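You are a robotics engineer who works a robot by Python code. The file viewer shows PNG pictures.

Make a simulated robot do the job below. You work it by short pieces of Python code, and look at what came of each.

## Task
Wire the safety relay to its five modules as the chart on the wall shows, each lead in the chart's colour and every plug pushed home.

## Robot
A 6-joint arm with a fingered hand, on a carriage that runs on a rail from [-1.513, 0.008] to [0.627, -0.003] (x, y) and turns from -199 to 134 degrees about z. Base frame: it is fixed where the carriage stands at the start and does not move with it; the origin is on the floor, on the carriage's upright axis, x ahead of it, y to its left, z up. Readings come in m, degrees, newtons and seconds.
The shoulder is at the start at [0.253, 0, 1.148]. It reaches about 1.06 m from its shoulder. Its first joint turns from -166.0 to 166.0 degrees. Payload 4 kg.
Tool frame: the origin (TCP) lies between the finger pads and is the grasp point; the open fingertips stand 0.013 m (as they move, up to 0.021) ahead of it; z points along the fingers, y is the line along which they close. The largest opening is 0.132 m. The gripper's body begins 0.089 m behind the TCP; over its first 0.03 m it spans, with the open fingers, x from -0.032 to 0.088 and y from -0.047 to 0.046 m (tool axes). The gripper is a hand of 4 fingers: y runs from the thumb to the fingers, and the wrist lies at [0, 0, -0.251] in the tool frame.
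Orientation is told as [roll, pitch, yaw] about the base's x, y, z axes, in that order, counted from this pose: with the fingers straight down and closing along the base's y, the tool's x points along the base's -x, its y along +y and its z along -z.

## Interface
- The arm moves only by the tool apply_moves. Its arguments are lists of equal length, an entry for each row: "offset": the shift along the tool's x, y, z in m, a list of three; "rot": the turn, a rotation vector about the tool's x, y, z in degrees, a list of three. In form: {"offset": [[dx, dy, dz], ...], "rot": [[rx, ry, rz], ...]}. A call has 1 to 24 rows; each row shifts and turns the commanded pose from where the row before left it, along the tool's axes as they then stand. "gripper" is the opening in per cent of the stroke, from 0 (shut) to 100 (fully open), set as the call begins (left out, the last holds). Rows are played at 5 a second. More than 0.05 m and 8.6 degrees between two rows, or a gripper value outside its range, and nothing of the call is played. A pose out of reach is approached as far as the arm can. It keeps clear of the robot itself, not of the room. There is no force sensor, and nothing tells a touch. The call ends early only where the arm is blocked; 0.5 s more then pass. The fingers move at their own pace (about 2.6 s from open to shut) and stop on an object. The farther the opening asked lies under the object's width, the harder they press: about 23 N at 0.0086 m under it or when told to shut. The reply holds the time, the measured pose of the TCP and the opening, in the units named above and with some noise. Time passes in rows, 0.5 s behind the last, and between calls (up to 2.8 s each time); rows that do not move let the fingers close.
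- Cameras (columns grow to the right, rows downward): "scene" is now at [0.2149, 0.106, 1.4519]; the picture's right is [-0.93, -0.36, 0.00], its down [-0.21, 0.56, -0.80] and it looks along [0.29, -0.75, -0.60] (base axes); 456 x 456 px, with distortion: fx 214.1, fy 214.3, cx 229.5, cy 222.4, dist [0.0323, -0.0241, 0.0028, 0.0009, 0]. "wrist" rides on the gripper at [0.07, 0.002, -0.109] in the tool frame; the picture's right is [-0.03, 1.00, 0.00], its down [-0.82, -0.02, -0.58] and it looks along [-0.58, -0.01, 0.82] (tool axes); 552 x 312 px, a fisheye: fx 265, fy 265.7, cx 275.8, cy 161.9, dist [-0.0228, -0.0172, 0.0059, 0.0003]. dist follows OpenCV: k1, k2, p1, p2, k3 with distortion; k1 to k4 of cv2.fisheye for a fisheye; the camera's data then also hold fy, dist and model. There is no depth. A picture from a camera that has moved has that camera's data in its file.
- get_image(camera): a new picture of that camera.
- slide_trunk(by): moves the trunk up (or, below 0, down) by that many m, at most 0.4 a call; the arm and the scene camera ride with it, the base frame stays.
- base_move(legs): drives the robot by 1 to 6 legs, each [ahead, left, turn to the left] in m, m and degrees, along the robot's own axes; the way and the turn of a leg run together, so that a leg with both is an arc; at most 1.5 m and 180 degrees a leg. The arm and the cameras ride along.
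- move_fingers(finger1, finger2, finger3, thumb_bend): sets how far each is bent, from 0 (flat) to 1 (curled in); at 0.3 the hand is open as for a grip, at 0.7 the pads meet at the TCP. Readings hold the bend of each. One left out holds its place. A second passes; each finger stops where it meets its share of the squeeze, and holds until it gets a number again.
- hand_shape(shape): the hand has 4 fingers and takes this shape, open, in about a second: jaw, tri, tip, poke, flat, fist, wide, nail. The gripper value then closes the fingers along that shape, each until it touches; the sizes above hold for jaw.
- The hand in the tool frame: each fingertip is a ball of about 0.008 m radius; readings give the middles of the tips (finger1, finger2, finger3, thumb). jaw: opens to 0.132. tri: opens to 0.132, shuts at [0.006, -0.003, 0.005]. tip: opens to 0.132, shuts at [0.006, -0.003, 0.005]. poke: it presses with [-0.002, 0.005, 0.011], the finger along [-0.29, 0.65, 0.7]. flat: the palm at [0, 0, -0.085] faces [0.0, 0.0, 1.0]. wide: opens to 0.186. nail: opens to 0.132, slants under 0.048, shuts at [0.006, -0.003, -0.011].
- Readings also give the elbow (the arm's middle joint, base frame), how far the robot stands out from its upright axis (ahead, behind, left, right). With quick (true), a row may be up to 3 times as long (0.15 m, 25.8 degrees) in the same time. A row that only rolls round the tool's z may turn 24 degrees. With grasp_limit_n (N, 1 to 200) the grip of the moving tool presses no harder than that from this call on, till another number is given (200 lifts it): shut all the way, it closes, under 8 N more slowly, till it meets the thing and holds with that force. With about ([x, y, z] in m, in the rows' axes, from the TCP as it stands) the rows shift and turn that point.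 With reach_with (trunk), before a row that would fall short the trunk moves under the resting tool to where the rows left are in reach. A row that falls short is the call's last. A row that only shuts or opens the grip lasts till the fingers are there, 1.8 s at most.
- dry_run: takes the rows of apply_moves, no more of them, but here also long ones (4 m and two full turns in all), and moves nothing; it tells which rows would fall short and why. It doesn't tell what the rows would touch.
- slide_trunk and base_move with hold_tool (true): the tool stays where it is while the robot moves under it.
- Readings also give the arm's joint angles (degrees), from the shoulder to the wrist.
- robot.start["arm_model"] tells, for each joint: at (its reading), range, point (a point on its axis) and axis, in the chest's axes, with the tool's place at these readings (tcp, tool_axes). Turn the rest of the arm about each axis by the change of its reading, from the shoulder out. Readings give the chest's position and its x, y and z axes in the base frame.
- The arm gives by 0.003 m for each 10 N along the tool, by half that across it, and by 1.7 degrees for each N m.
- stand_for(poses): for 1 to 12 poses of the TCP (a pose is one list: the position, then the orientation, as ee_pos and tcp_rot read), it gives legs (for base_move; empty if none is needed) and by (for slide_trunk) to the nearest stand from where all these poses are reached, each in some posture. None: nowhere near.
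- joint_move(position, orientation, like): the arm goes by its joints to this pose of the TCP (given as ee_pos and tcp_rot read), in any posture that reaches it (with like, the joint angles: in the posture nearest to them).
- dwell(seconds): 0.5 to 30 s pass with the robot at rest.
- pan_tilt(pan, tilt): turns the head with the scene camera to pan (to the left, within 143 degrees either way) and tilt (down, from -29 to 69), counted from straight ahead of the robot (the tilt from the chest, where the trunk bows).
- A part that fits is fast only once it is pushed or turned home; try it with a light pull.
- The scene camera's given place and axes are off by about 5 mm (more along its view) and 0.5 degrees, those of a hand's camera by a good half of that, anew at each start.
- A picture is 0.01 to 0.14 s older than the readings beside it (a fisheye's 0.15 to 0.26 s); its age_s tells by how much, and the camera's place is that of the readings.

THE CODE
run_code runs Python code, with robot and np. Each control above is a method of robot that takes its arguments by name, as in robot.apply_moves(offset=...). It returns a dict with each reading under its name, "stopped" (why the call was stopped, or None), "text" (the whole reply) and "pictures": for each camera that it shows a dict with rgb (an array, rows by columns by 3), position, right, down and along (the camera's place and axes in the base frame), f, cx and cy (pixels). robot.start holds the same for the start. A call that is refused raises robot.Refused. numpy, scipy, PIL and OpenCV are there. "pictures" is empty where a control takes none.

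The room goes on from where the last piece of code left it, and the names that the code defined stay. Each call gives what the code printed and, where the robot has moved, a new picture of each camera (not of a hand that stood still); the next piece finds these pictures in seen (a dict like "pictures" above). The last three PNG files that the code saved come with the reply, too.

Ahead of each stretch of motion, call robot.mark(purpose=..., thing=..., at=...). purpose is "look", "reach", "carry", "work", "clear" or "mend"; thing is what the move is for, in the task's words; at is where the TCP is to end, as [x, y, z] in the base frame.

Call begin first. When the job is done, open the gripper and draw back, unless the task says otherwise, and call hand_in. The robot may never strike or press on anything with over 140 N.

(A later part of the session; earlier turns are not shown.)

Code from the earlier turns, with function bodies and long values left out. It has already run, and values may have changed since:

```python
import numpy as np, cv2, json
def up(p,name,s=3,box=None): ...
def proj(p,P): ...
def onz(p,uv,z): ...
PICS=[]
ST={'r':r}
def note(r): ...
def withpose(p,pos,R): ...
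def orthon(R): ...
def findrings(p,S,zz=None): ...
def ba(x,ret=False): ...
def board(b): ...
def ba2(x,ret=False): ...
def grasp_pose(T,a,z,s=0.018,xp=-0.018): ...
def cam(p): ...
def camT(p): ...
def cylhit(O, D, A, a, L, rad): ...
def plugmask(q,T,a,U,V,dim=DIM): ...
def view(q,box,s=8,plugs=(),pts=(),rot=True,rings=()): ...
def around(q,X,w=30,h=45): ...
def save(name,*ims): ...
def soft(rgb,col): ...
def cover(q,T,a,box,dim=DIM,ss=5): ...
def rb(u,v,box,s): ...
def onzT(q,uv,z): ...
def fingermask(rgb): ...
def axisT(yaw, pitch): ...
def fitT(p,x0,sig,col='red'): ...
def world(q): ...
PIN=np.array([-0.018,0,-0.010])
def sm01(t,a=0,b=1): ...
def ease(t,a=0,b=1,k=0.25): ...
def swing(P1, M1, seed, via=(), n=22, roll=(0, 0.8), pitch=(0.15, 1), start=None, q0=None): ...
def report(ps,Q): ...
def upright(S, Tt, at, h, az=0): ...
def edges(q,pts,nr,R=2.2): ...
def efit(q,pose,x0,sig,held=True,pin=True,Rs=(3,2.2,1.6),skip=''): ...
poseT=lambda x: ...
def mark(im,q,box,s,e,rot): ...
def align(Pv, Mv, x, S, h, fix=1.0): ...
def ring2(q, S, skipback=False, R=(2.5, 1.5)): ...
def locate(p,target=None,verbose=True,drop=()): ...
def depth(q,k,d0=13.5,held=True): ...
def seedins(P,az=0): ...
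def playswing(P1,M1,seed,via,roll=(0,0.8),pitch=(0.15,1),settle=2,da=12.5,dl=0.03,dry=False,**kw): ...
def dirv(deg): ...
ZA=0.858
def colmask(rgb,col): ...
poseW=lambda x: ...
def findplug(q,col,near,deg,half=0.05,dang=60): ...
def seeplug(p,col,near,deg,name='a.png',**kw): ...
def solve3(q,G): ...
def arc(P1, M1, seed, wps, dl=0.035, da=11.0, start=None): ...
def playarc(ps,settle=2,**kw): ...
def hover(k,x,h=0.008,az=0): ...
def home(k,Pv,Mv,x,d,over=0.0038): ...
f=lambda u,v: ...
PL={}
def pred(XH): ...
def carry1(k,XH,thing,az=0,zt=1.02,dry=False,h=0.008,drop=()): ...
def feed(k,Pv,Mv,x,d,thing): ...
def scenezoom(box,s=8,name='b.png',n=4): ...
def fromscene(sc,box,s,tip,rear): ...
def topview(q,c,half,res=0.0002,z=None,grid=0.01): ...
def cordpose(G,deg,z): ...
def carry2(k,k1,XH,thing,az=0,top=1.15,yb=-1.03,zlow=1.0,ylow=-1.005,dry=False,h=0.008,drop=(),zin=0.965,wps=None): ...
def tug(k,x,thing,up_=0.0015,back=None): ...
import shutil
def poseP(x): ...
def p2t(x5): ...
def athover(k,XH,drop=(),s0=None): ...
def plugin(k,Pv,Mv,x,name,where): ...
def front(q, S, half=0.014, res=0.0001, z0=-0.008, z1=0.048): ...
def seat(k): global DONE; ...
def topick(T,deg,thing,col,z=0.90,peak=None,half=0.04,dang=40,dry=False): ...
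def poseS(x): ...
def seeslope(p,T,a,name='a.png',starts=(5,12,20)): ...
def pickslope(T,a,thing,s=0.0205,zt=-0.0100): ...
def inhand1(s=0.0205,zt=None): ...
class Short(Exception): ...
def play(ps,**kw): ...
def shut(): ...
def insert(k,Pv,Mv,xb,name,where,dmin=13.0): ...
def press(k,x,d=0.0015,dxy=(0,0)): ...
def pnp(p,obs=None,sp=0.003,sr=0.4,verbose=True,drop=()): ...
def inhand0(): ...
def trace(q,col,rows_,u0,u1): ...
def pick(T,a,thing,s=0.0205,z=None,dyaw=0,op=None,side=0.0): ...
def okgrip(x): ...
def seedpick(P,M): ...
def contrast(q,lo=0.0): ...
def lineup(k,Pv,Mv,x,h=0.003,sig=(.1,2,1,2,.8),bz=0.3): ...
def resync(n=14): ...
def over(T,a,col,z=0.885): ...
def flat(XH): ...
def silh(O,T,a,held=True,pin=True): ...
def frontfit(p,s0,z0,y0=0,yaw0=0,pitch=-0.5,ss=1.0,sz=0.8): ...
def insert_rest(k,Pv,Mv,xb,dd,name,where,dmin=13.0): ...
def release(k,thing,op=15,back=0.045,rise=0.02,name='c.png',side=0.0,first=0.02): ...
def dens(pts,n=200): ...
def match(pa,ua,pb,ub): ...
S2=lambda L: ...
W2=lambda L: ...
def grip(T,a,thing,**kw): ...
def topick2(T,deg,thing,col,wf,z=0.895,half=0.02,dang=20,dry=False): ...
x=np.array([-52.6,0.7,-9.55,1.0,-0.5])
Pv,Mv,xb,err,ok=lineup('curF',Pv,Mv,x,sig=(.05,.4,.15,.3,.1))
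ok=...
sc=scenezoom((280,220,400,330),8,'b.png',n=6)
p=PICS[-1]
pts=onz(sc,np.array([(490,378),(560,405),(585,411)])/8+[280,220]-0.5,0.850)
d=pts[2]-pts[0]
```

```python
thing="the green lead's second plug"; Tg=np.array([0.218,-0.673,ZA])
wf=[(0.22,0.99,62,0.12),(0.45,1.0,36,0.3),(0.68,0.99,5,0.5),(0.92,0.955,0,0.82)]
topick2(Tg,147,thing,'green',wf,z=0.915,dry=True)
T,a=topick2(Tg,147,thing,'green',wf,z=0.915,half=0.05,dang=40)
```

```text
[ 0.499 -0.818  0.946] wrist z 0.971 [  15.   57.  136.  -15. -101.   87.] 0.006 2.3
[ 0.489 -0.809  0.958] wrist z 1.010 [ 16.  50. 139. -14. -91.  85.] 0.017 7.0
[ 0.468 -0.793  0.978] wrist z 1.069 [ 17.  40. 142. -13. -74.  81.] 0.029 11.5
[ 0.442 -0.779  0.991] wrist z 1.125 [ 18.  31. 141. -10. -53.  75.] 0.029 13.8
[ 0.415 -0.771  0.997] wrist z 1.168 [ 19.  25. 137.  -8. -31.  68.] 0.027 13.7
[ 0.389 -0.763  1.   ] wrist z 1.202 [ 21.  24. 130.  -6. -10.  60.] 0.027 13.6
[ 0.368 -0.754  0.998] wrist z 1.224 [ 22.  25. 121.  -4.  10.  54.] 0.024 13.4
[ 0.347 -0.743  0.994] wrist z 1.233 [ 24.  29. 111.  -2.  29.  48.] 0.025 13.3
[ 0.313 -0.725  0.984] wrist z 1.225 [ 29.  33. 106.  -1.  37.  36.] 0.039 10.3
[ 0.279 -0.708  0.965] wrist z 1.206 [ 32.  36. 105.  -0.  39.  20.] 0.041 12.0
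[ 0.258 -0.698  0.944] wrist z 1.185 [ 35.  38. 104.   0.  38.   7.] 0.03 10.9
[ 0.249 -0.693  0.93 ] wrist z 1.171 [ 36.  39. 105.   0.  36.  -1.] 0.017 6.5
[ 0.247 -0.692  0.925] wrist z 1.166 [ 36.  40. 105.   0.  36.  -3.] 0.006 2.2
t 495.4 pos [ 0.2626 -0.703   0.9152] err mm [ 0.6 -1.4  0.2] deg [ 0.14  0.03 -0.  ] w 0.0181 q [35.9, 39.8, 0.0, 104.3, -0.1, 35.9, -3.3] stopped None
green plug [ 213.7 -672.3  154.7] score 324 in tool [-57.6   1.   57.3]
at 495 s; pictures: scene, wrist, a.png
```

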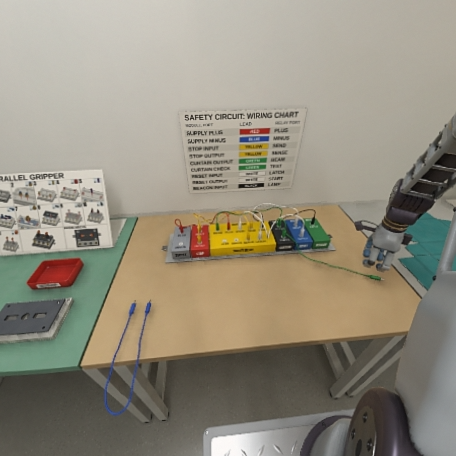

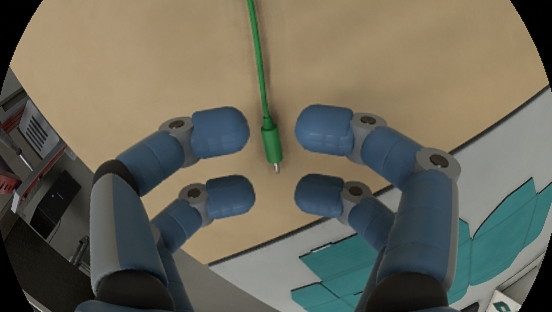

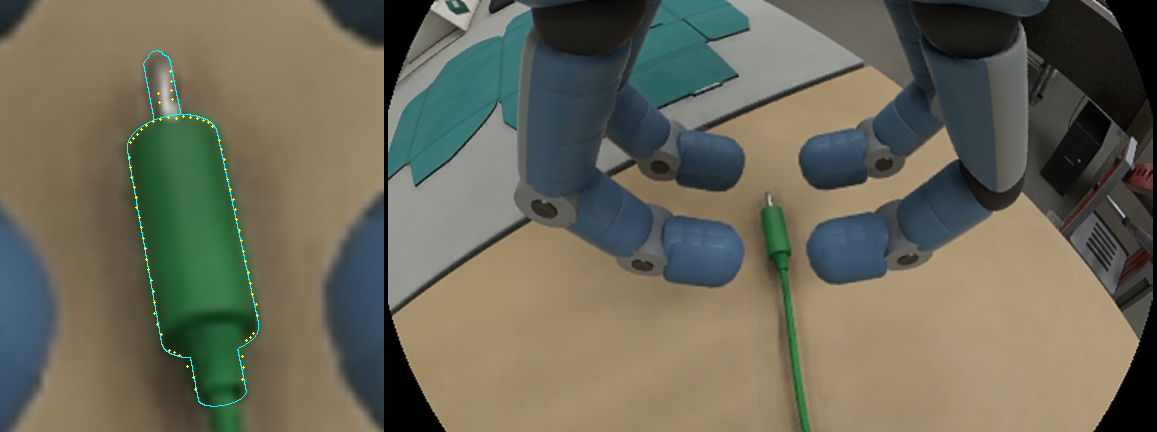

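```python
XH,good=grip(T,a,thing,dyaw=-1.5)
G0=ST['P']+ST['M']@PIN
WP=[(G0+[0,0,0.035],0,0),([0.33,-0.78,1.07],3,0.4),([0.50,-0.93,1.18],22,0.95),([0.62,-1.04,1.09],52,1),([0.70,-0.975,1.05],74,1),([0.728,-0.88,1.0],88,1)]
carry2('rF1','curF',XH,thing,az=18,wps=WP,dry=True)
```

```text
t 497.5 pos [ 0.2617 -0.6929  0.8491] err mm [0.8 1.1 0.5] deg [ 0.18 -0.09 -0.18] w 0.0181 q [36.5, 46.4, 0.0, 105.0, -0.1, 28.8, -10.0] stopped None
[[0.0183, 0.0171, -0.0104], [-0.018, 0.017, -0.0111], [-0.0179, -0.0178, -0.0104], [0.0175, -0.0164, -0.0111]]
t 499.3 pos [ 0.2616 -0.693   0.8487] err mm [0.7 1.  0.1] deg [ 0.18 -0.09 -0.18] w 0.0005 q [36.5, 46.4, 0.0, 105.0, -0.1, 28.8, -10.0] stopped None
[[0.0178, 0.006, -0.0103], [-0.0181, 0.011, -0.0125], [-0.0172, -0.011, -0.0123], [0.0177, -0.0073, -0.0101]]
in hand [-51.72   1.83  -9.04   3.27   1.04] at pinch [33.78 -0.1  -9.66] score 34.1
in hand [-51.28   1.63  -9.92   2.53  -0.49] at pinch [33.31  0.16 -9.63]
grip ok True
rows 27 farthest from first plug 0.324
[ 0.245 -0.686  0.865] wrist z 1.106 [ 37.  45. 106.   0.  29. -10.] 0.007 0.0
[ 0.245 -0.686  0.886] wrist z 1.127 [ 37.  43. 106.   0.  31. -10.] 0.021 0.0
[ 0.247 -0.688  0.92 ] wrist z 1.161 [ 36.  40. 106.  -0.  35.  -9.] 0.034 0.8
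[ 0.257 -0.7    0.958] wrist z 1.199 [ 35.  37. 104.  -0.  40.  -4.] 0.041 3.6
[ 0.273 -0.718  0.991] wrist z 1.232 [ 32.  34. 102.  -0.  44.   4.] 0.041 5.3
[ 0.291 -0.738  1.021] wrist z 1.262 [30. 33. 99. -0. 48. 13.] 0.041 6.2
[ 0.311 -0.761  1.048] wrist z 1.289 [27. 32. 96. -0. 51. 22.] 0.041 6.7
[ 0.333 -0.783  1.074] wrist z 1.315 [24. 30. 94. -0. 52. 31.] 0.041 6.9
[ 0.357 -0.806  1.098] wrist z 1.339 [21. 29. 93. -0. 52. 41.] 0.041 7.6
[ 0.382 -0.828  1.121] wrist z 1.361 [18. 27. 91. -1. 52. 52.] 0.041 8.2
[ 0.409 -0.851  1.142] wrist z 1.380 [15. 27. 89. -1. 51. 62.] 0.041 8.2
[ 0.437 -0.876  1.16 ] wrist z 1.396 [13. 27. 87. -1. 50. 72.] 0.041 7.6
[ 0.467 -0.901  1.174] wrist z 1.407 [10. 27. 84. -2. 49. 80.] 0.041 6.1
[ 0.498 -0.928  1.18 ] wrist z 1.410 [ 7. 28. 82. -2. 48. 85.] 0.041 3.5
[ 0.526 -0.957  1.172] wrist z 1.397 [ 4. 30. 80. -3. 44. 87.] 0.041 4.0
[ 0.551 -0.986  1.154] wrist z 1.369 [ 2. 32. 82. -3. 35. 88.] 0.042 5.9
[ 0.575 -1.013  1.13 ] wrist z 1.331 [ 0. 34. 84. -4. 23. 90.] 0.042 7.1
[ 0.601 -1.034  1.104] wrist z 1.284 [-2. 36. 88. -4.  9. 90.] 0.042 8.5
[ 0.636 -1.037  1.082] wrist z 1.233 [-4. 37. 96. -5. -9. 90.] 0.04 9.9
[ 0.668 -1.015  1.069] wrist z 1.192 [ -6.  37. 104.  -6. -25.  90.] 0.042 8.8
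[ 0.693 -0.986  1.056] wrist z 1.151 [ -7.  38. 112.  -7. -41.  90.] 0.042 8.0
[ 0.71  -0.952  1.04 ] wrist z 1.109 [ -8.  40. 119.  -7. -57.  90.] 0.042 7.3
[ 0.721 -0.915  1.026] wrist z 1.075 [ -9.  42. 125.  -8. -70.  90.] 0.042 5.3
[ 0.728 -0.882  1.003] wrist z 1.033 [-10.  47. 129.  -8. -84.  90.] 0.041 5.0
[ 0.729 -0.872  0.97 ] wrist z 0.990 [-10.  54. 129.  -8. -92.  90.] 0.034 2.5
[ 0.729 -0.869  0.95 ] wrist z 0.967 [-10.  57. 128.  -9. -95.  90.] 0.021 0.8
[ 0.729 -0.868  0.943] wrist z 0.959 [-10.  58. 127.  -9. -96.  90.] 0.007 0.3
at 499 s; pictures: scene, wrist, a.png, c.png
```

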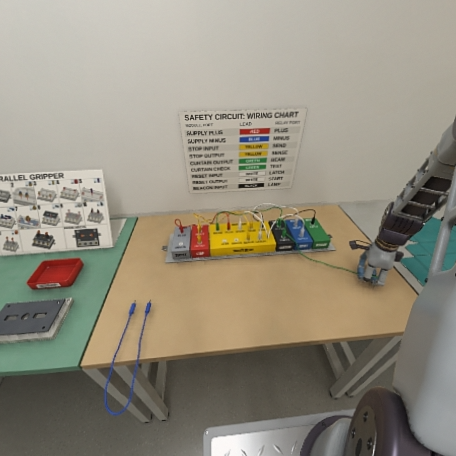

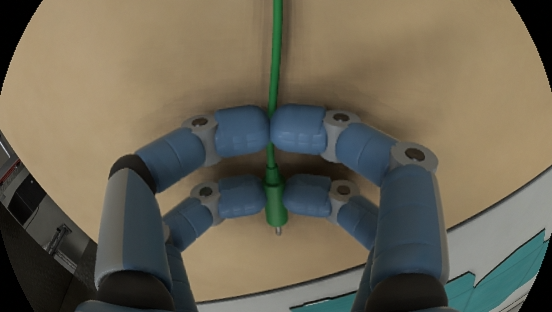

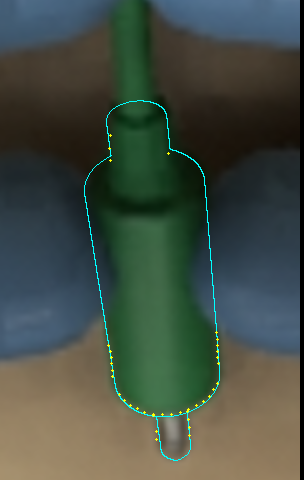

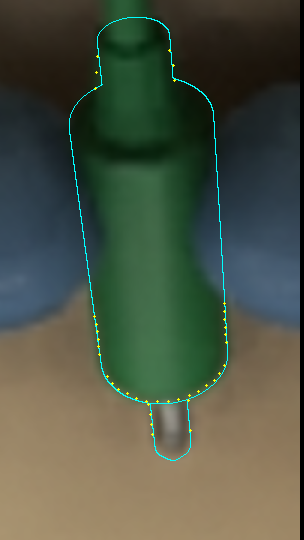

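```python
WP=[(G0+[0,0,0.035],0,0),([0.35,-0.76,1.09],3,0.4),([0.52,-0.90,1.21],20,0.95),([0.625,-1.04,1.10],52,1),([0.70,-0.975,1.05],74,1),([0.728,-0.88,1.0],88,1)]
XH=np.array([-51.5,1.6,-9.8,2.4,-0.5])
Pv,Mv,x=carry2('rF1','curF',XH,"the green lead's second plug, to the relay's TEST",az=18,wps=WP)
shutil.copy('a.png','b.png')
p=PICS[-1]; x,e=frontfit(p,33.5,-9.7,0,0); qT=camT(p); box=(250,160,300,250)
save('a.png',mark(view(qT,box,6,[poseT(x)],rot=False),qT,box,6,e,False))
```

```text
rows 28 farthest from first plug 0.324
t 503.2 pos [ 0.5532 -0.9707  1.189 ] err mm [-2.1  1.1 -0.4] deg [ 0.09  0.18 -0.14] w 0.0002 q [1.7, 28.6, 0.0, 80.8, -2.9, 44.6, 87.8] stopped None
t 506.3 pos [ 0.7332 -0.8772  0.9613] err mm [1.1 0.2 0.3] deg [ 0.18  0.1  -0.1 ] w 0.0002 q [-9.9, 58.1, 0.0, 127.0, -8.6, -95.3, 90.2] stopped None
[[0.0178, 0.006, -0.0103], [-0.0175, 0.0096, -0.0118], [-0.018, -0.0105, -0.0118], [0.0177, -0.0073, -0.0101]]
rings ['rF1', 'rF2'] worst px 0.0
in hand [-51.5    0.5   -9.08   1.09  -0.13] at pinch [33.51 -0.13 -9.01] score 31.2
tip - socket mm [-0.31 -0.99  8.89] lean [-0.1 -0.3]
in hand [-51.11   0.5   -9.54   1.02  -0.49] at pinch [33.12 -0.09 -9.26]
at 506 s; pictures: scene, wrist, b.png, a.png
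```

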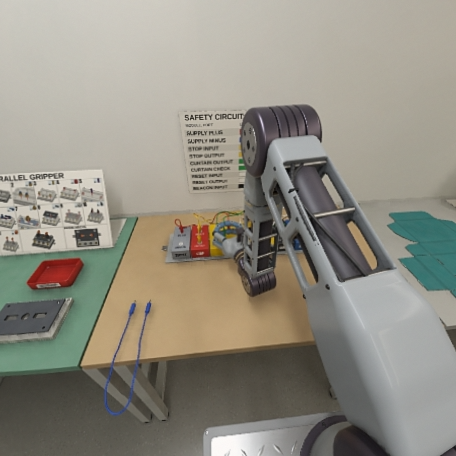

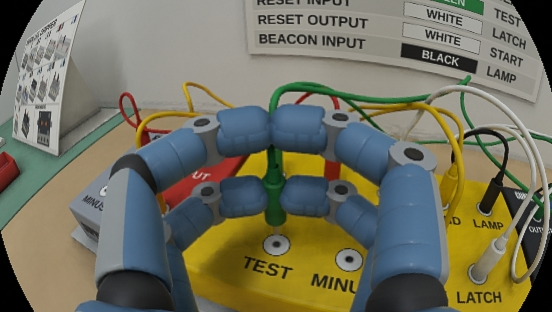

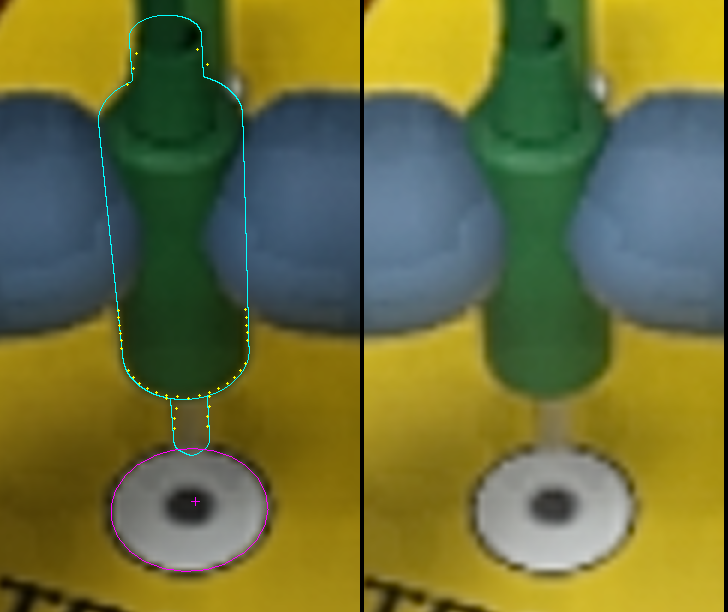

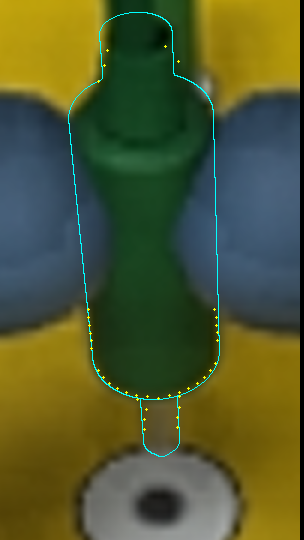

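```python
x=np.array([-51.5,0.5,-9.35,1.0,-0.4])
ok=plugin('rF1',Pv,Mv,x,'green',"the relay's TEST"); print(ok)
```

```text
tip - socket mm [-0.3  -1.01  8.89] lean deg [-0.1  0. ]
t 508.3 pos [ 0.7319 -0.8757  0.9455] err mm [-0.5  0.7  0.3] deg [0.27 0.11 0.1 ] w 0.0002 q [-9.9, 60.2, 0.0, 126.0, -8.6, -96.3, 90.0] stopped None
[[0.0178, 0.006, -0.0103], [-0.0175, 0.0096, -0.0118], [-0.0176, -0.011, -0.012], [0.0177, -0.0073, -0.0101]]
rings ['supF', 'rF1'] worst px 0.0
in hand [-52.01   0.24  -9.     0.47  -0.32]
tip - socket mm [ 0.26 -0.66 -6.66] lean [0.5 0.2] | unslipped [-0.02 -0.7  -6.15]
depth 5.82 hand z 0.9469
t 510.2 pos [ 0.7315 -0.8759  0.9382] err mm [-0.9  0.   6.1] deg [-0.04  0.22 -0.  ] w 0.0002 q [-9.9, 61.7, 0.0, 125.3, -8.6, -97.3, 89.9] stopped None
[[0.0178, 0.006, -0.0103], [-0.0175, 0.0096, -0.0118], [-0.0176, -0.011, -0.012], [0.0177, -0.0073, -0.0101]]
rings ['supF', 'rF1'] worst px 0.0
in hand [-51.35   0.3   -8.5    0.62  -0.82]
tip - socket mm [ -0.13   0.21 -14.1 ] lean [0.1 0.3] | unslipped [ -0.49   0.67 -14.26]
depth 14.25 hand z 0.9388
t 510.8 pos [ 0.7315 -0.8759  0.9385] err mm [-0.9  0.   0.8] deg [0.25 0.31 0.1 ] w 0.0002 q [-9.9, 61.4, 0.0, 125.5, -8.6, -97.0, 89.9] stopped None
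t 512.1 pos [ 0.7318 -0.8755  0.9394] err mm [-0.6  0.4 -0.1] deg [ 0.29  0.21 -0.2 ] w 0.0003 q [-9.9, 61.3, 0.0, 125.7, -8.7, -97.0, 89.9] stopped None
[[0.0177, 0.0063, -0.0097], [-0.0176, 0.0111, -0.0103], [-0.0176, -0.0125, -0.0112], [0.019, -0.0075, -0.0104]]
rings ['supF', 'rF1'] worst px 0.0
after pull: depth 14.09 hand z 0.94
RESULT rF1 14.25 14.09
True
at 512 s; pictures: scene, wrist, a.png, b.png
```

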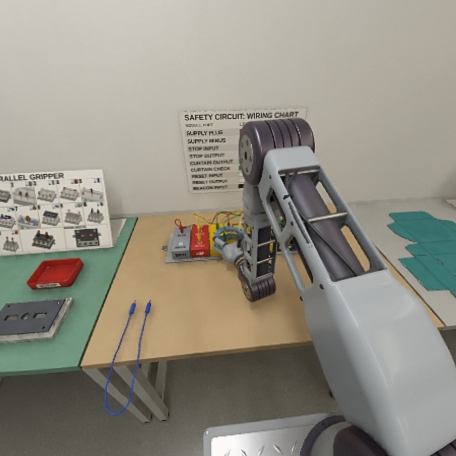

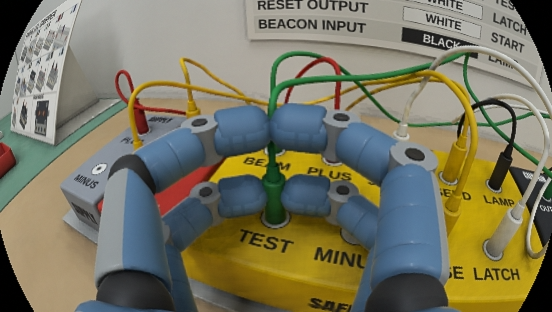

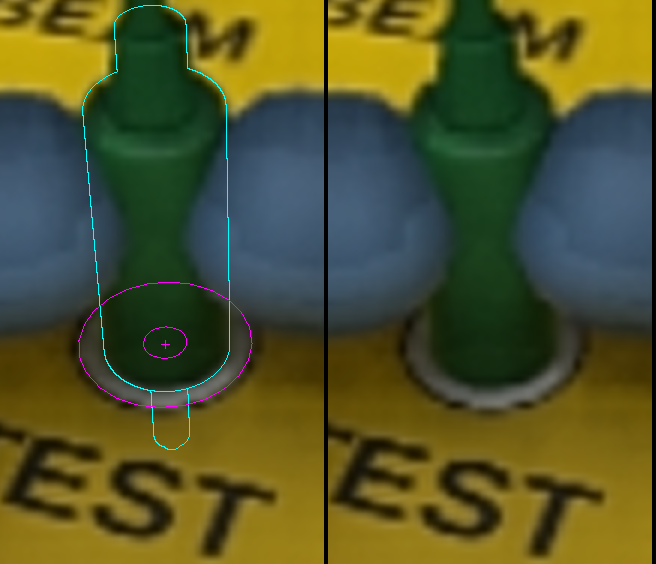

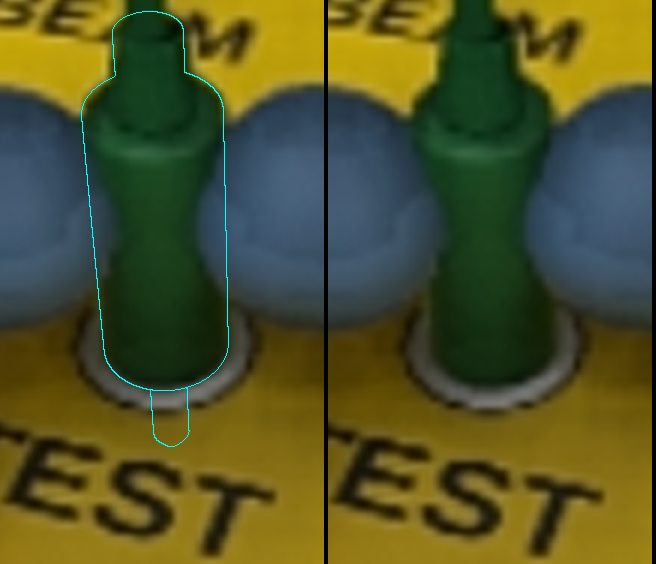

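```python
release('rF1',"the green plug in the relay's TEST",op=14)
sc=scenezoom((90,290,190,420),7,'b.png',n=6)
for k_ in ['blueL','blueR']:
    T_,d_=PL[k_]; print(k_,((proj(sc,np.array([T_,T_-dirv(d_)*0.05]))+0.5-[90,290])*7).round(0))
```

```text
t 515.0 pos [ 0.7192 -0.8329  0.9606] err mm [0.7 0.2 1.1] deg [0.2 0.2 0. ] w 0.0171 q [-9.0, 58.5, 0.0, 133.8, -9.7, -102.4, 88.9] stopped None
rF1 by foot [13.89  0.16  0.31] by shoulder [14.09  0.29  0.53] elev 41.6
blueL [[320.  72.]
 [288. 182.]]
blueR [[427.  68.]
 [403. 177.]]
at 515 s; pictures: scene, wrist, c.png, b.png
```

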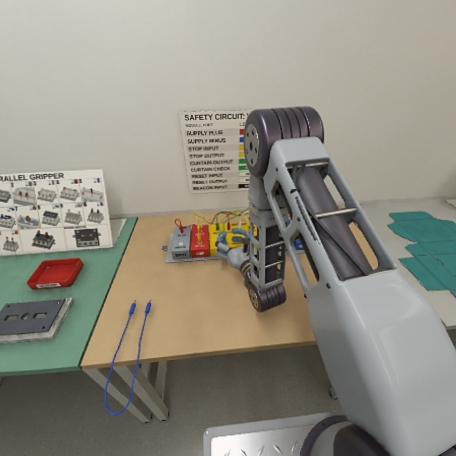

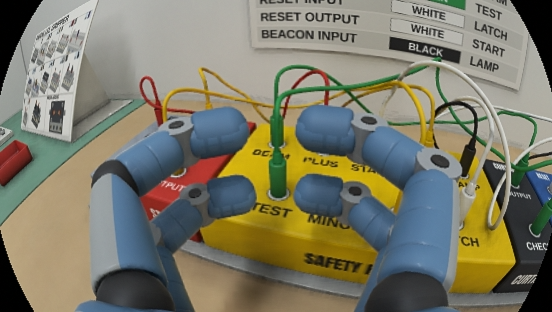

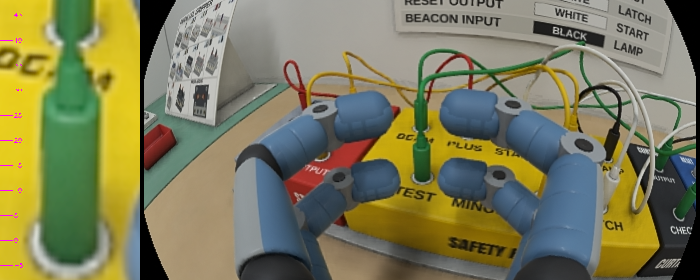

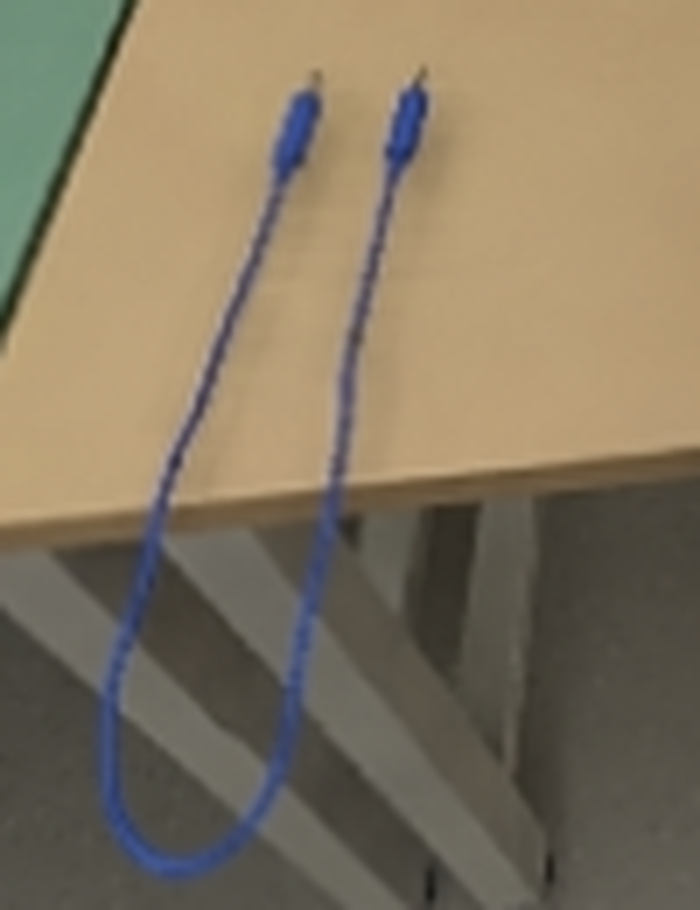

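```python
thing="the blue lead from MINUS to SUPPLY MINUS"; Tg=PL['blueR'][0]
wf=[(0.2,0.99,64,0.08),(0.40,1.0,38,0.18),(0.6,0.99,4,0.32),(0.9,0.95,0,0.72)]
topick2(Tg,-90,thing,'blue',wf,dry=True)
T,a=topick2(Tg,-90,thing,'blue',wf)
```

```text
[ 0.719 -0.821  0.946] wrist z 0.971 [  -9.   57.  135.  -10. -100.   88.] 0.006 2.3
[ 0.731 -0.811  0.96 ] wrist z 1.011 [-11.  50. 138.  -9. -90.  86.] 0.02 7.0
[ 0.752 -0.796  0.981] wrist z 1.071 [-14.  40. 141.  -8. -73.  82.] 0.033 11.6
[ 0.776 -0.778  0.992] wrist z 1.126 [-18.  31. 140.  -6. -52.  77.] 0.033 14.0
[ 0.8   -0.763  0.998] wrist z 1.169 [-23.  26. 136.  -5. -31.  71.] 0.031 14.1
[ 0.822 -0.749  1.   ] wrist z 1.201 [-26.  24. 130.  -4. -11.  65.] 0.028 14.0
[ 0.838 -0.738  0.998] wrist z 1.223 [-29.  25. 122.  -3.   8.  60.] 0.022 13.9
[ 0.853 -0.728  0.995] wrist z 1.234 [-31.  28. 113.  -1.  26.  55.] 0.021 13.6
[ 0.873 -0.714  0.99 ] wrist z 1.231 [-34.  31. 108.  -0.  37.  47.] 0.028 12.8
[ 0.893 -0.7    0.984] wrist z 1.225 [-36.  32. 108.  -0.  37.  37.] 0.028 13.0
[ 0.91  -0.688  0.976] wrist z 1.217 [-39.  33. 108.  -0.  37.  26.] 0.024 12.6
[ 0.925 -0.678  0.969] wrist z 1.210 [-41.  34. 108.  -0.  37.  16.] 0.021 12.3
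[ 0.938 -0.668  0.961] wrist z 1.202 [-43.  35. 108.  -0.  37.   6.] 0.019 12.0
[ 0.95  -0.66   0.952] wrist z 1.193 [-44.  36. 107.   0.  37.  -5.] 0.017 11.9
[ 0.96  -0.653  0.941] wrist z 1.182 [-45.  37. 107.   0.  36. -15.] 0.016 11.9
[ 0.968 -0.647  0.928] wrist z 1.169 [-46.  38. 108.   0.  35. -26.] 0.016 11.9
[ 0.974 -0.643  0.915] wrist z 1.156 [-47.  39. 108.   0.  33. -36.] 0.013 10.0
[ 0.977 -0.641  0.908] wrist z 1.149 [-47.  40. 109.   0.  32. -41.] 0.008 6.0
[ 0.978 -0.641  0.905] wrist z 1.146 [-47.  40. 109.   0.  31. -43.] 0.003 2.0
t 519.7 pos [ 0.9762 -0.6224  0.8962] err mm [-1.7  0.2  1.2] deg [-0.   0.1  0.3] w 0.0171 q [-47.0, 39.9, 0.0, 108.8, -0.1, 31.3, -43.8] stopped None
blue plug [ 976.2 -678.5  -93.3] score 325 in tool [-56.1  -0.2  38.2]
at 520 s; pictures: scene, wrist, a.png
```

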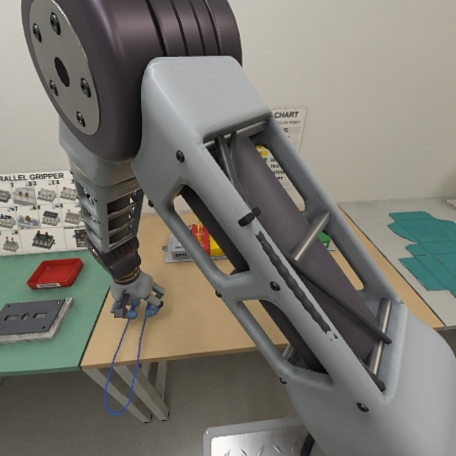

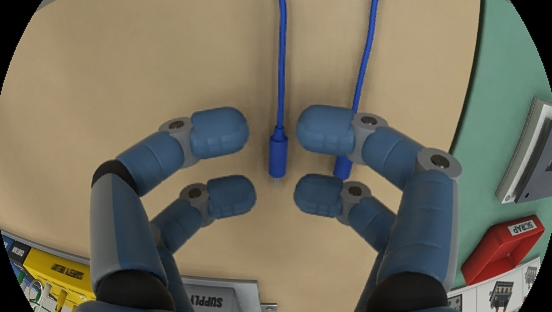

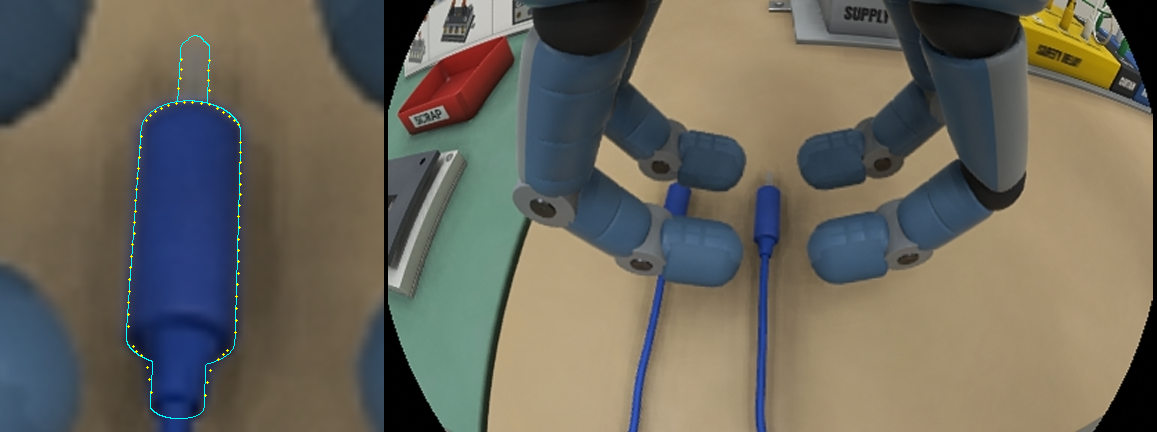

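```python
Pn,Mn=resync(30); ST['P'],ST['M']=Pn,Mn
XH,good=grip(T,a,thing,side=-0.0005,dyaw=0.5)
carry1('rF2',XH,thing,az=0,zt=1.05,dry=True)
```

```text
116 shift mm [0.53 0.   0.06] deg [-0.04  0.02 -0.02] rms 0.42
t 521.6 pos [ 0.979  -0.6258  0.8475] err mm [-0.2  0.3 -1.1] deg [0.   0.1  0.22] w 0.0173 q [-46.8, 45.4, 0.0, 107.7, -0.1, 27.0, -40.9] stopped None
[[0.0178, 0.0168, -0.0107], [-0.0176, 0.0166, -0.0107], [-0.0183, -0.0169, -0.0108], [0.0186, -0.018, -0.0115]]
t 523.2 pos [ 0.9789 -0.6259  0.8476] err mm [-0.3  0.2 -1. ] deg [0.   0.1  0.22] w 0.0014 q [-46.8, 45.4, 0.0, 107.6, -0.1, 27.0, -40.9] stopped None
[[0.018, 0.0073, -0.0104], [-0.0174, 0.012, -0.0128], [-0.0183, -0.0109, -0.0125], [0.0176, -0.0074, -0.0109]]
in hand [-51.88   0.53  -9.71   1.05  -0.16] at pinch [33.88 -0.1  -9.61] score 29.6
in hand [-50.56   0.47 -10.94   0.59  -0.49] at pinch [ 32.57   0.14 -10.66]
grip ok True
[ 0.978 -0.644  0.865] wrist z 1.106 [-47.  45. 108.   0.  28. -41.] 0.006 0.1
[ 0.978 -0.644  0.884] wrist z 1.125 [-47.  43. 108.   0.  30. -41.] 0.019 0.1
[ 0.976 -0.646  0.917] wrist z 1.158 [-47.  39. 109.   0.  31. -39.] 0.032 2.4
[ 0.964 -0.655  0.952] wrist z 1.192 [-45.  34. 110.   0.  32. -31.] 0.037 10.3
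[ 0.95  -0.666  0.976] wrist z 1.216 [-44.  31. 111.   0.  33. -21.] 0.029 11.6
[ 0.936 -0.676  0.994] wrist z 1.233 [-42.  29. 111.   1.  33. -11.] 0.025 11.6
[ 0.922 -0.687  1.009] wrist z 1.248 [-40.  28. 111.   1.  33.  -2.] 0.023 11.6
[ 0.908 -0.698  1.02 ] wrist z 1.259 [-38.  26. 111.   1.  34.   7.] 0.022 11.6
[ 0.893 -0.709  1.029] wrist z 1.267 [-36.  26. 111.   2.  34.  17.] 0.022 11.6
[ 0.878 -0.721  1.034] wrist z 1.272 [-33.  25. 111.   2.  33.  26.] 0.022 11.6
[ 0.863 -0.732  1.038] wrist z 1.274 [-31.  24. 112.   2.  30.  34.] 0.021 11.6
[ 0.849 -0.743  1.041] wrist z 1.274 [-29.  23. 114.   3.  25.  43.] 0.021 11.6
[ 0.835 -0.754  1.044] wrist z 1.272 [-27.  22. 116.   4.  19.  51.] 0.022 11.6
[ 0.82  -0.765  1.046] wrist z 1.268 [-25.  21. 119.   4.  13.  59.] 0.022 11.6
[ 0.805 -0.777  1.048] wrist z 1.260 [-23.  20. 122.   5.   5.  66.] 0.023 11.6
[ 0.787 -0.79   1.05 ] wrist z 1.247 [-21.  20. 125.   6.  -4.  73.] 0.025 11.6
[ 0.766 -0.806  1.05 ] wrist z 1.227 [-19.  21. 129.   8. -16.  79.] 0.029 11.6
[ 0.74  -0.823  1.041] wrist z 1.192 [-17.  24. 132.   9. -32.  83.] 0.034 11.6
[ 0.713 -0.84   1.024] wrist z 1.141 [-15.  30. 135.  11. -50.  87.] 0.037 11.6
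[ 0.691 -0.856  0.997] wrist z 1.072 [-14.  41. 134.  12. -71.  90.] 0.036 11.6
[ 0.684 -0.865  0.969] wrist z 1.006 [-15.  51. 131.  14. -88.  91.] 0.028 9.6
[ 0.684 -0.868  0.949] wrist z 0.970 [-15.  57. 129.  14. -94.  91.] 0.019 3.9
[ 0.684 -0.869  0.942] wrist z 0.958 [-15.  58. 128.  14. -96.  91.] 0.006 1.2
at 523 s; pictures: scene, wrist, a.png, c.png
```

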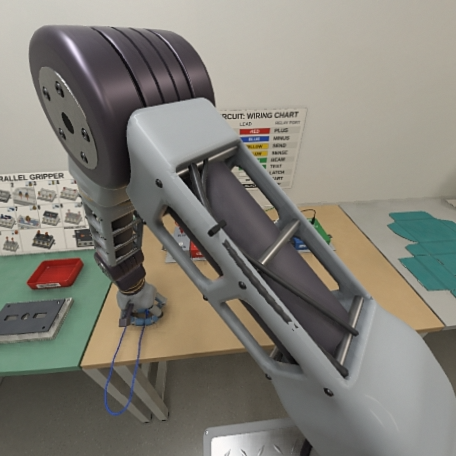

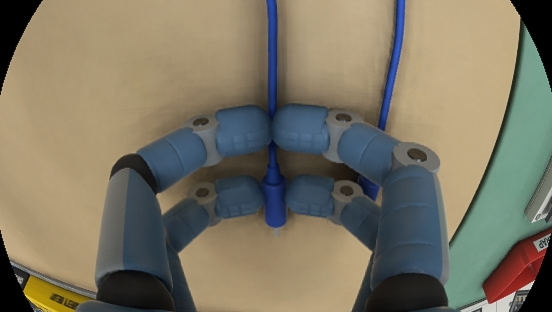

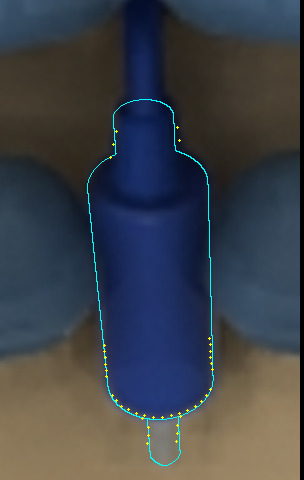

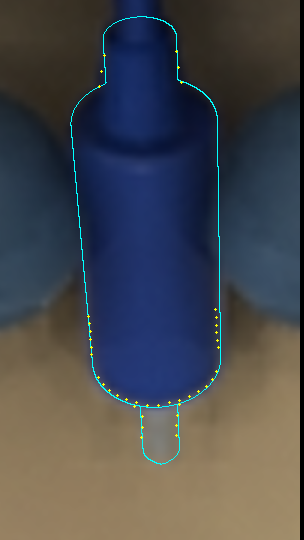

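```python
XH=np.array([-51.9,0.9,-9.7,1.0,-0.5])
Pv,Mv,x=carry1('rF2',XH,"the blue lead's plug, to the relay's MINUS",az=0,zt=1.05)
shutil.copy('a.png','b.png')
p=PICS[-1]; x,e=frontfit(p,33.9,-9.6,0,0); qT=camT(p); box=(250,160,300,250)
save('a.png',mark(view(qT,box,6,[poseT(x)],rot=False),qT,box,6,e,False))
```

```text
t 526.5 pos [ 0.8517 -0.7646  1.0392] err mm [-0.5 -0.4 -1.1] deg [ 0.04 -0.11  0.06] w 0.0 q [-26.9, 22.0, 0.0, 116.4, 4.3, 19.2, 50.4] stopped None
t 529.5 pos [ 0.6834 -0.8791  0.9612] err mm [-1.4 -1.8 -0.2] deg [-0.01  0.18 -0.2 ] w 0.0 q [-14.7, 58.2, 0.0, 127.8, 14.5, -96.2, 91.1] stopped None
[[0.0188, 0.0063, -0.0098], [-0.0181, 0.0094, -0.0117], [-0.0183, -0.0109, -0.0125], [0.0178, -0.0055, -0.0098]]
rings ['supF', 'rF2'] worst px 0.0
in hand [-51.88   0.01  -9.24   0.23  -0.88] at pinch [33.89 -0.13 -8.72] score 31.2
tip - socket mm [-1.3  -1.11  8.74] lean [-0.7  0.3]
in hand [-51.47   0.03  -9.48   0.24  -0.49] at pinch [33.47 -0.11 -9.19]
at 530 s; pictures: scene, wrist, b.png, a.png
```

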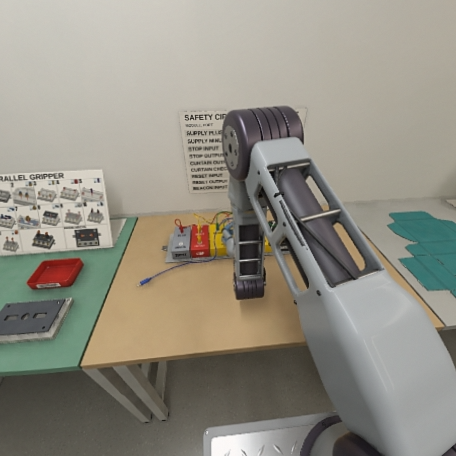

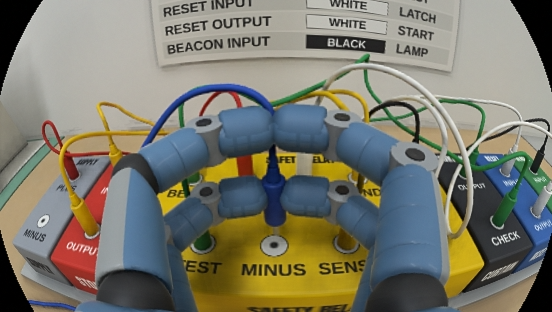

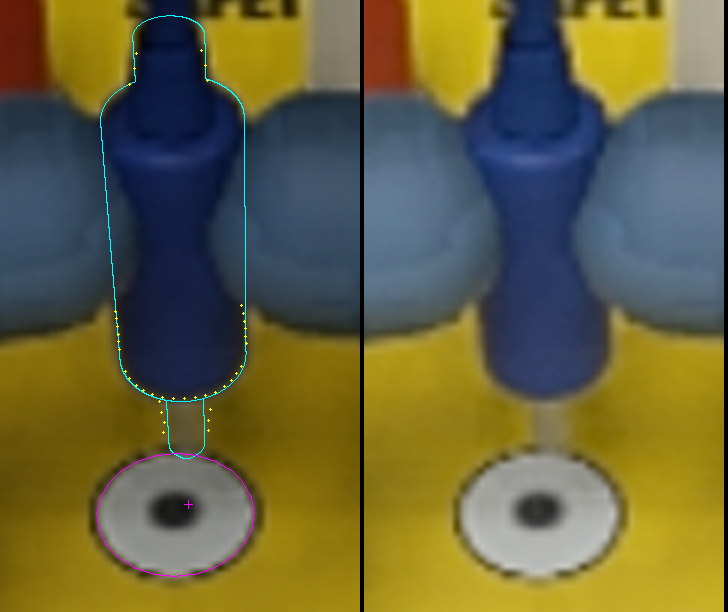

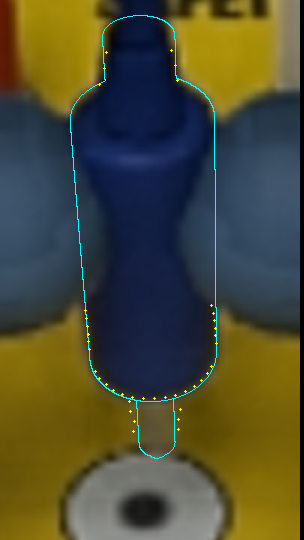

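```python
x=np.array([-51.8,0.0,-9.3,0.2,-0.5])
robot.mark(purpose="carry",thing="the blue lead's plug, to the relay's MINUS",at=(ST['P']-[0,0,0.006]).tolist())
Pv,Mv,xb,err,ok=lineup('rF2',Pv,Mv,x,sig=(.05,.4,.15,.3,.1))
if ok and np.linalg.norm(err[:2])<0.002: ok=insert('rF2',Pv,Mv,xb,'blue',"the relay's MINUS"); print(ok)
```

```text
tip - socket mm [-1.29 -1.35  8.82] lean deg [-0.7 -0.1]
t 530.6 pos [ 0.684  -0.8762  0.9552] err mm [-1.5 -0.2 -0.4] deg [-0.07  0.29 -0.3 ] w 0.0 q [-14.8, 59.1, 0.0, 127.5, 14.6, -96.9, 91.7] stopped None
rings ['supF', 'rF2'] worst px 0.0
in hand [-51.79   0.02  -8.95   0.22  -0.51]
tip - socket mm [-0.81  0.1   3.03]
tip - socket mm [-0.81  0.1   3.03] lean deg [-0.2 -0.1]
t 532.3 pos [ 0.6853 -0.8764  0.9458] err mm [-1.  -0.3  0.2] deg [-0.07  0.31 -0.2 ] w 0.0 q [-14.9, 60.4, 0.0, 126.8, 14.7, -97.5, 91.9] stopped None
[[0.0188, 0.0063, -0.0098], [-0.0181, 0.0094, -0.0117], [-0.0183, -0.0109, -0.0125], [0.0178, -0.0055, -0.0098]]
rings ['supF', 'rF2'] worst px 0.0
in hand [-52.01   0.12  -8.92   0.36  -0.62]
tip - socket mm [ 0.15 -0.3  -6.13] lean [-0.4 -0. ] | unslipped [ 0.25 -0.28 -5.92]
depth 5.73 hand z 0.9474
t 534.2 pos [ 0.6844 -0.8752  0.9374] err mm [-1.7  0.7  4.9] deg [-0.27  0.26 -0.1 ] w 0.0 q [-14.9, 61.9, 0.0, 126.0, 14.8, -98.4, 92.1] stopped None
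[[0.0188, 0.0063, -0.0098], [-0.0179, 0.0111, -0.0122], [-0.0183, -0.0109, -0.0125], [0.0178, -0.0055, -0.0098]]
rings ['supF', 'rF2'] worst px 0.0
in hand [-51.87   0.17  -8.49   0.29  -0.84]
tip - socket mm [  0.17  -0.59 -14.87] lean [-0.1  0. ] | unslipped [  0.33  -0.13 -14.8 ]
depth 14.17 hand z 0.9386
t 535.1 pos [ 0.6846 -0.8754  0.9371] err mm [-1.5  0.5  6.1] deg [-0.27  0.32 -0.2 ] w 0.0 q [-15.0, 61.9, 0.0, 125.9, 14.9, -98.3, 92.0] stopped None
rings ['supF', 'rF2'] worst px 0.0
in hand [-51.85   0.37  -8.37   0.39  -0.83]
tip - socket mm [  0.05  -0.84 -15.04] lean [-0.3  0. ] | unslipped [  0.41  -0.27 -15.  ]
depth 14.06 hand z 0.9384
t 535.9 pos [ 0.6844 -0.8754  0.9373] err mm [-1.7  0.5  0.2] deg [ 0.03  0.3  -0.2 ] w 0.0 q [-14.9, 61.6, 0.0, 126.2, 14.7, -98.0, 92.0] stopped None
t 537.2 pos [ 0.6844 -0.8744  0.9375] err mm [-1.7  1.5 -1.4] deg [-0.07  0.27 -0.2 ] w 0.0 q [-15.0, 61.6, 0.0, 126.4, 14.8, -98.1, 92.1] stopped None
[[0.0186, 0.0069, -0.0089], [-0.0173, 0.0107, -0.0109], [-0.0182, -0.0113, -0.0109], [0.0178, -0.0055, -0.0098]]
rings ['supF', 'rF2'] worst px 0.0
after pull: depth 14.18 hand z 0.939
RESULT rF2 14.06 14.18
True
at 537 s; pictures: scene, wrist, c.png, a.png, b.png
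```

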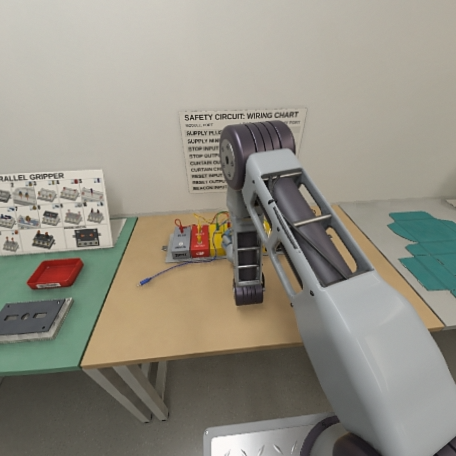

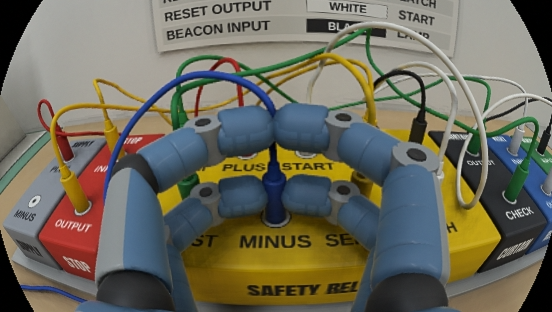

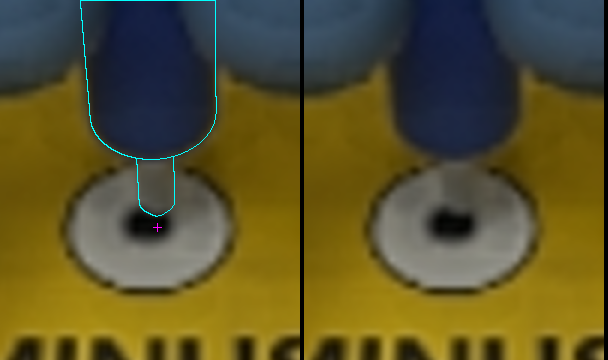

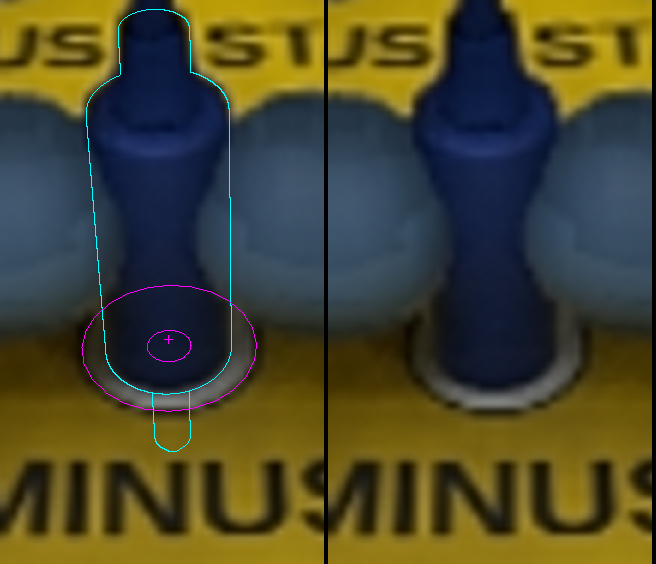

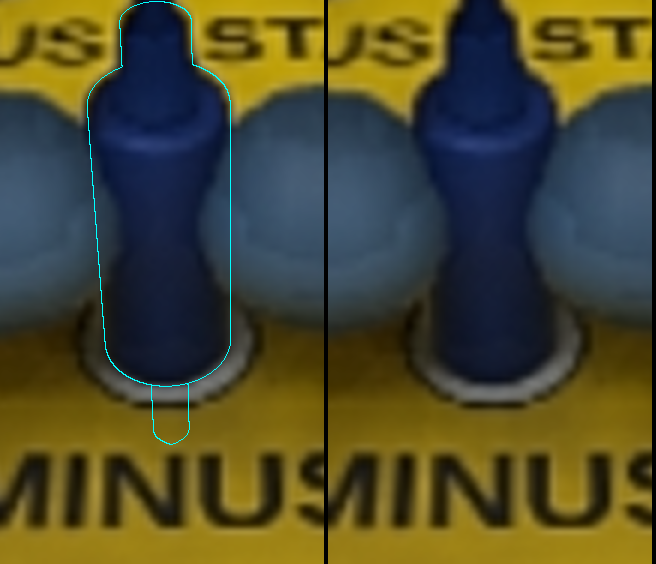

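```python
release('rF2',"the blue plug in the relay's MINUS",op=12)
sc=scenezoom((125,215,235,305),9,'b.png',n=6)
```

```text
t 540.0 pos [ 0.6855 -0.8303  0.9591] err mm [-0.6  0.6  0.2] deg [ 0.11  0.11 -0.2 ] w 0.0164 q [-16.8, 59.0, 0.0, 134.3, 16.8, -103.2, 94.1] stopped None
rF2 by foot [13.97  0.17 -0.02] by shoulder [14.06  0.17 -0.05] elev 40.9
at 540 s; pictures: scene, wrist, c.png, b.png
```

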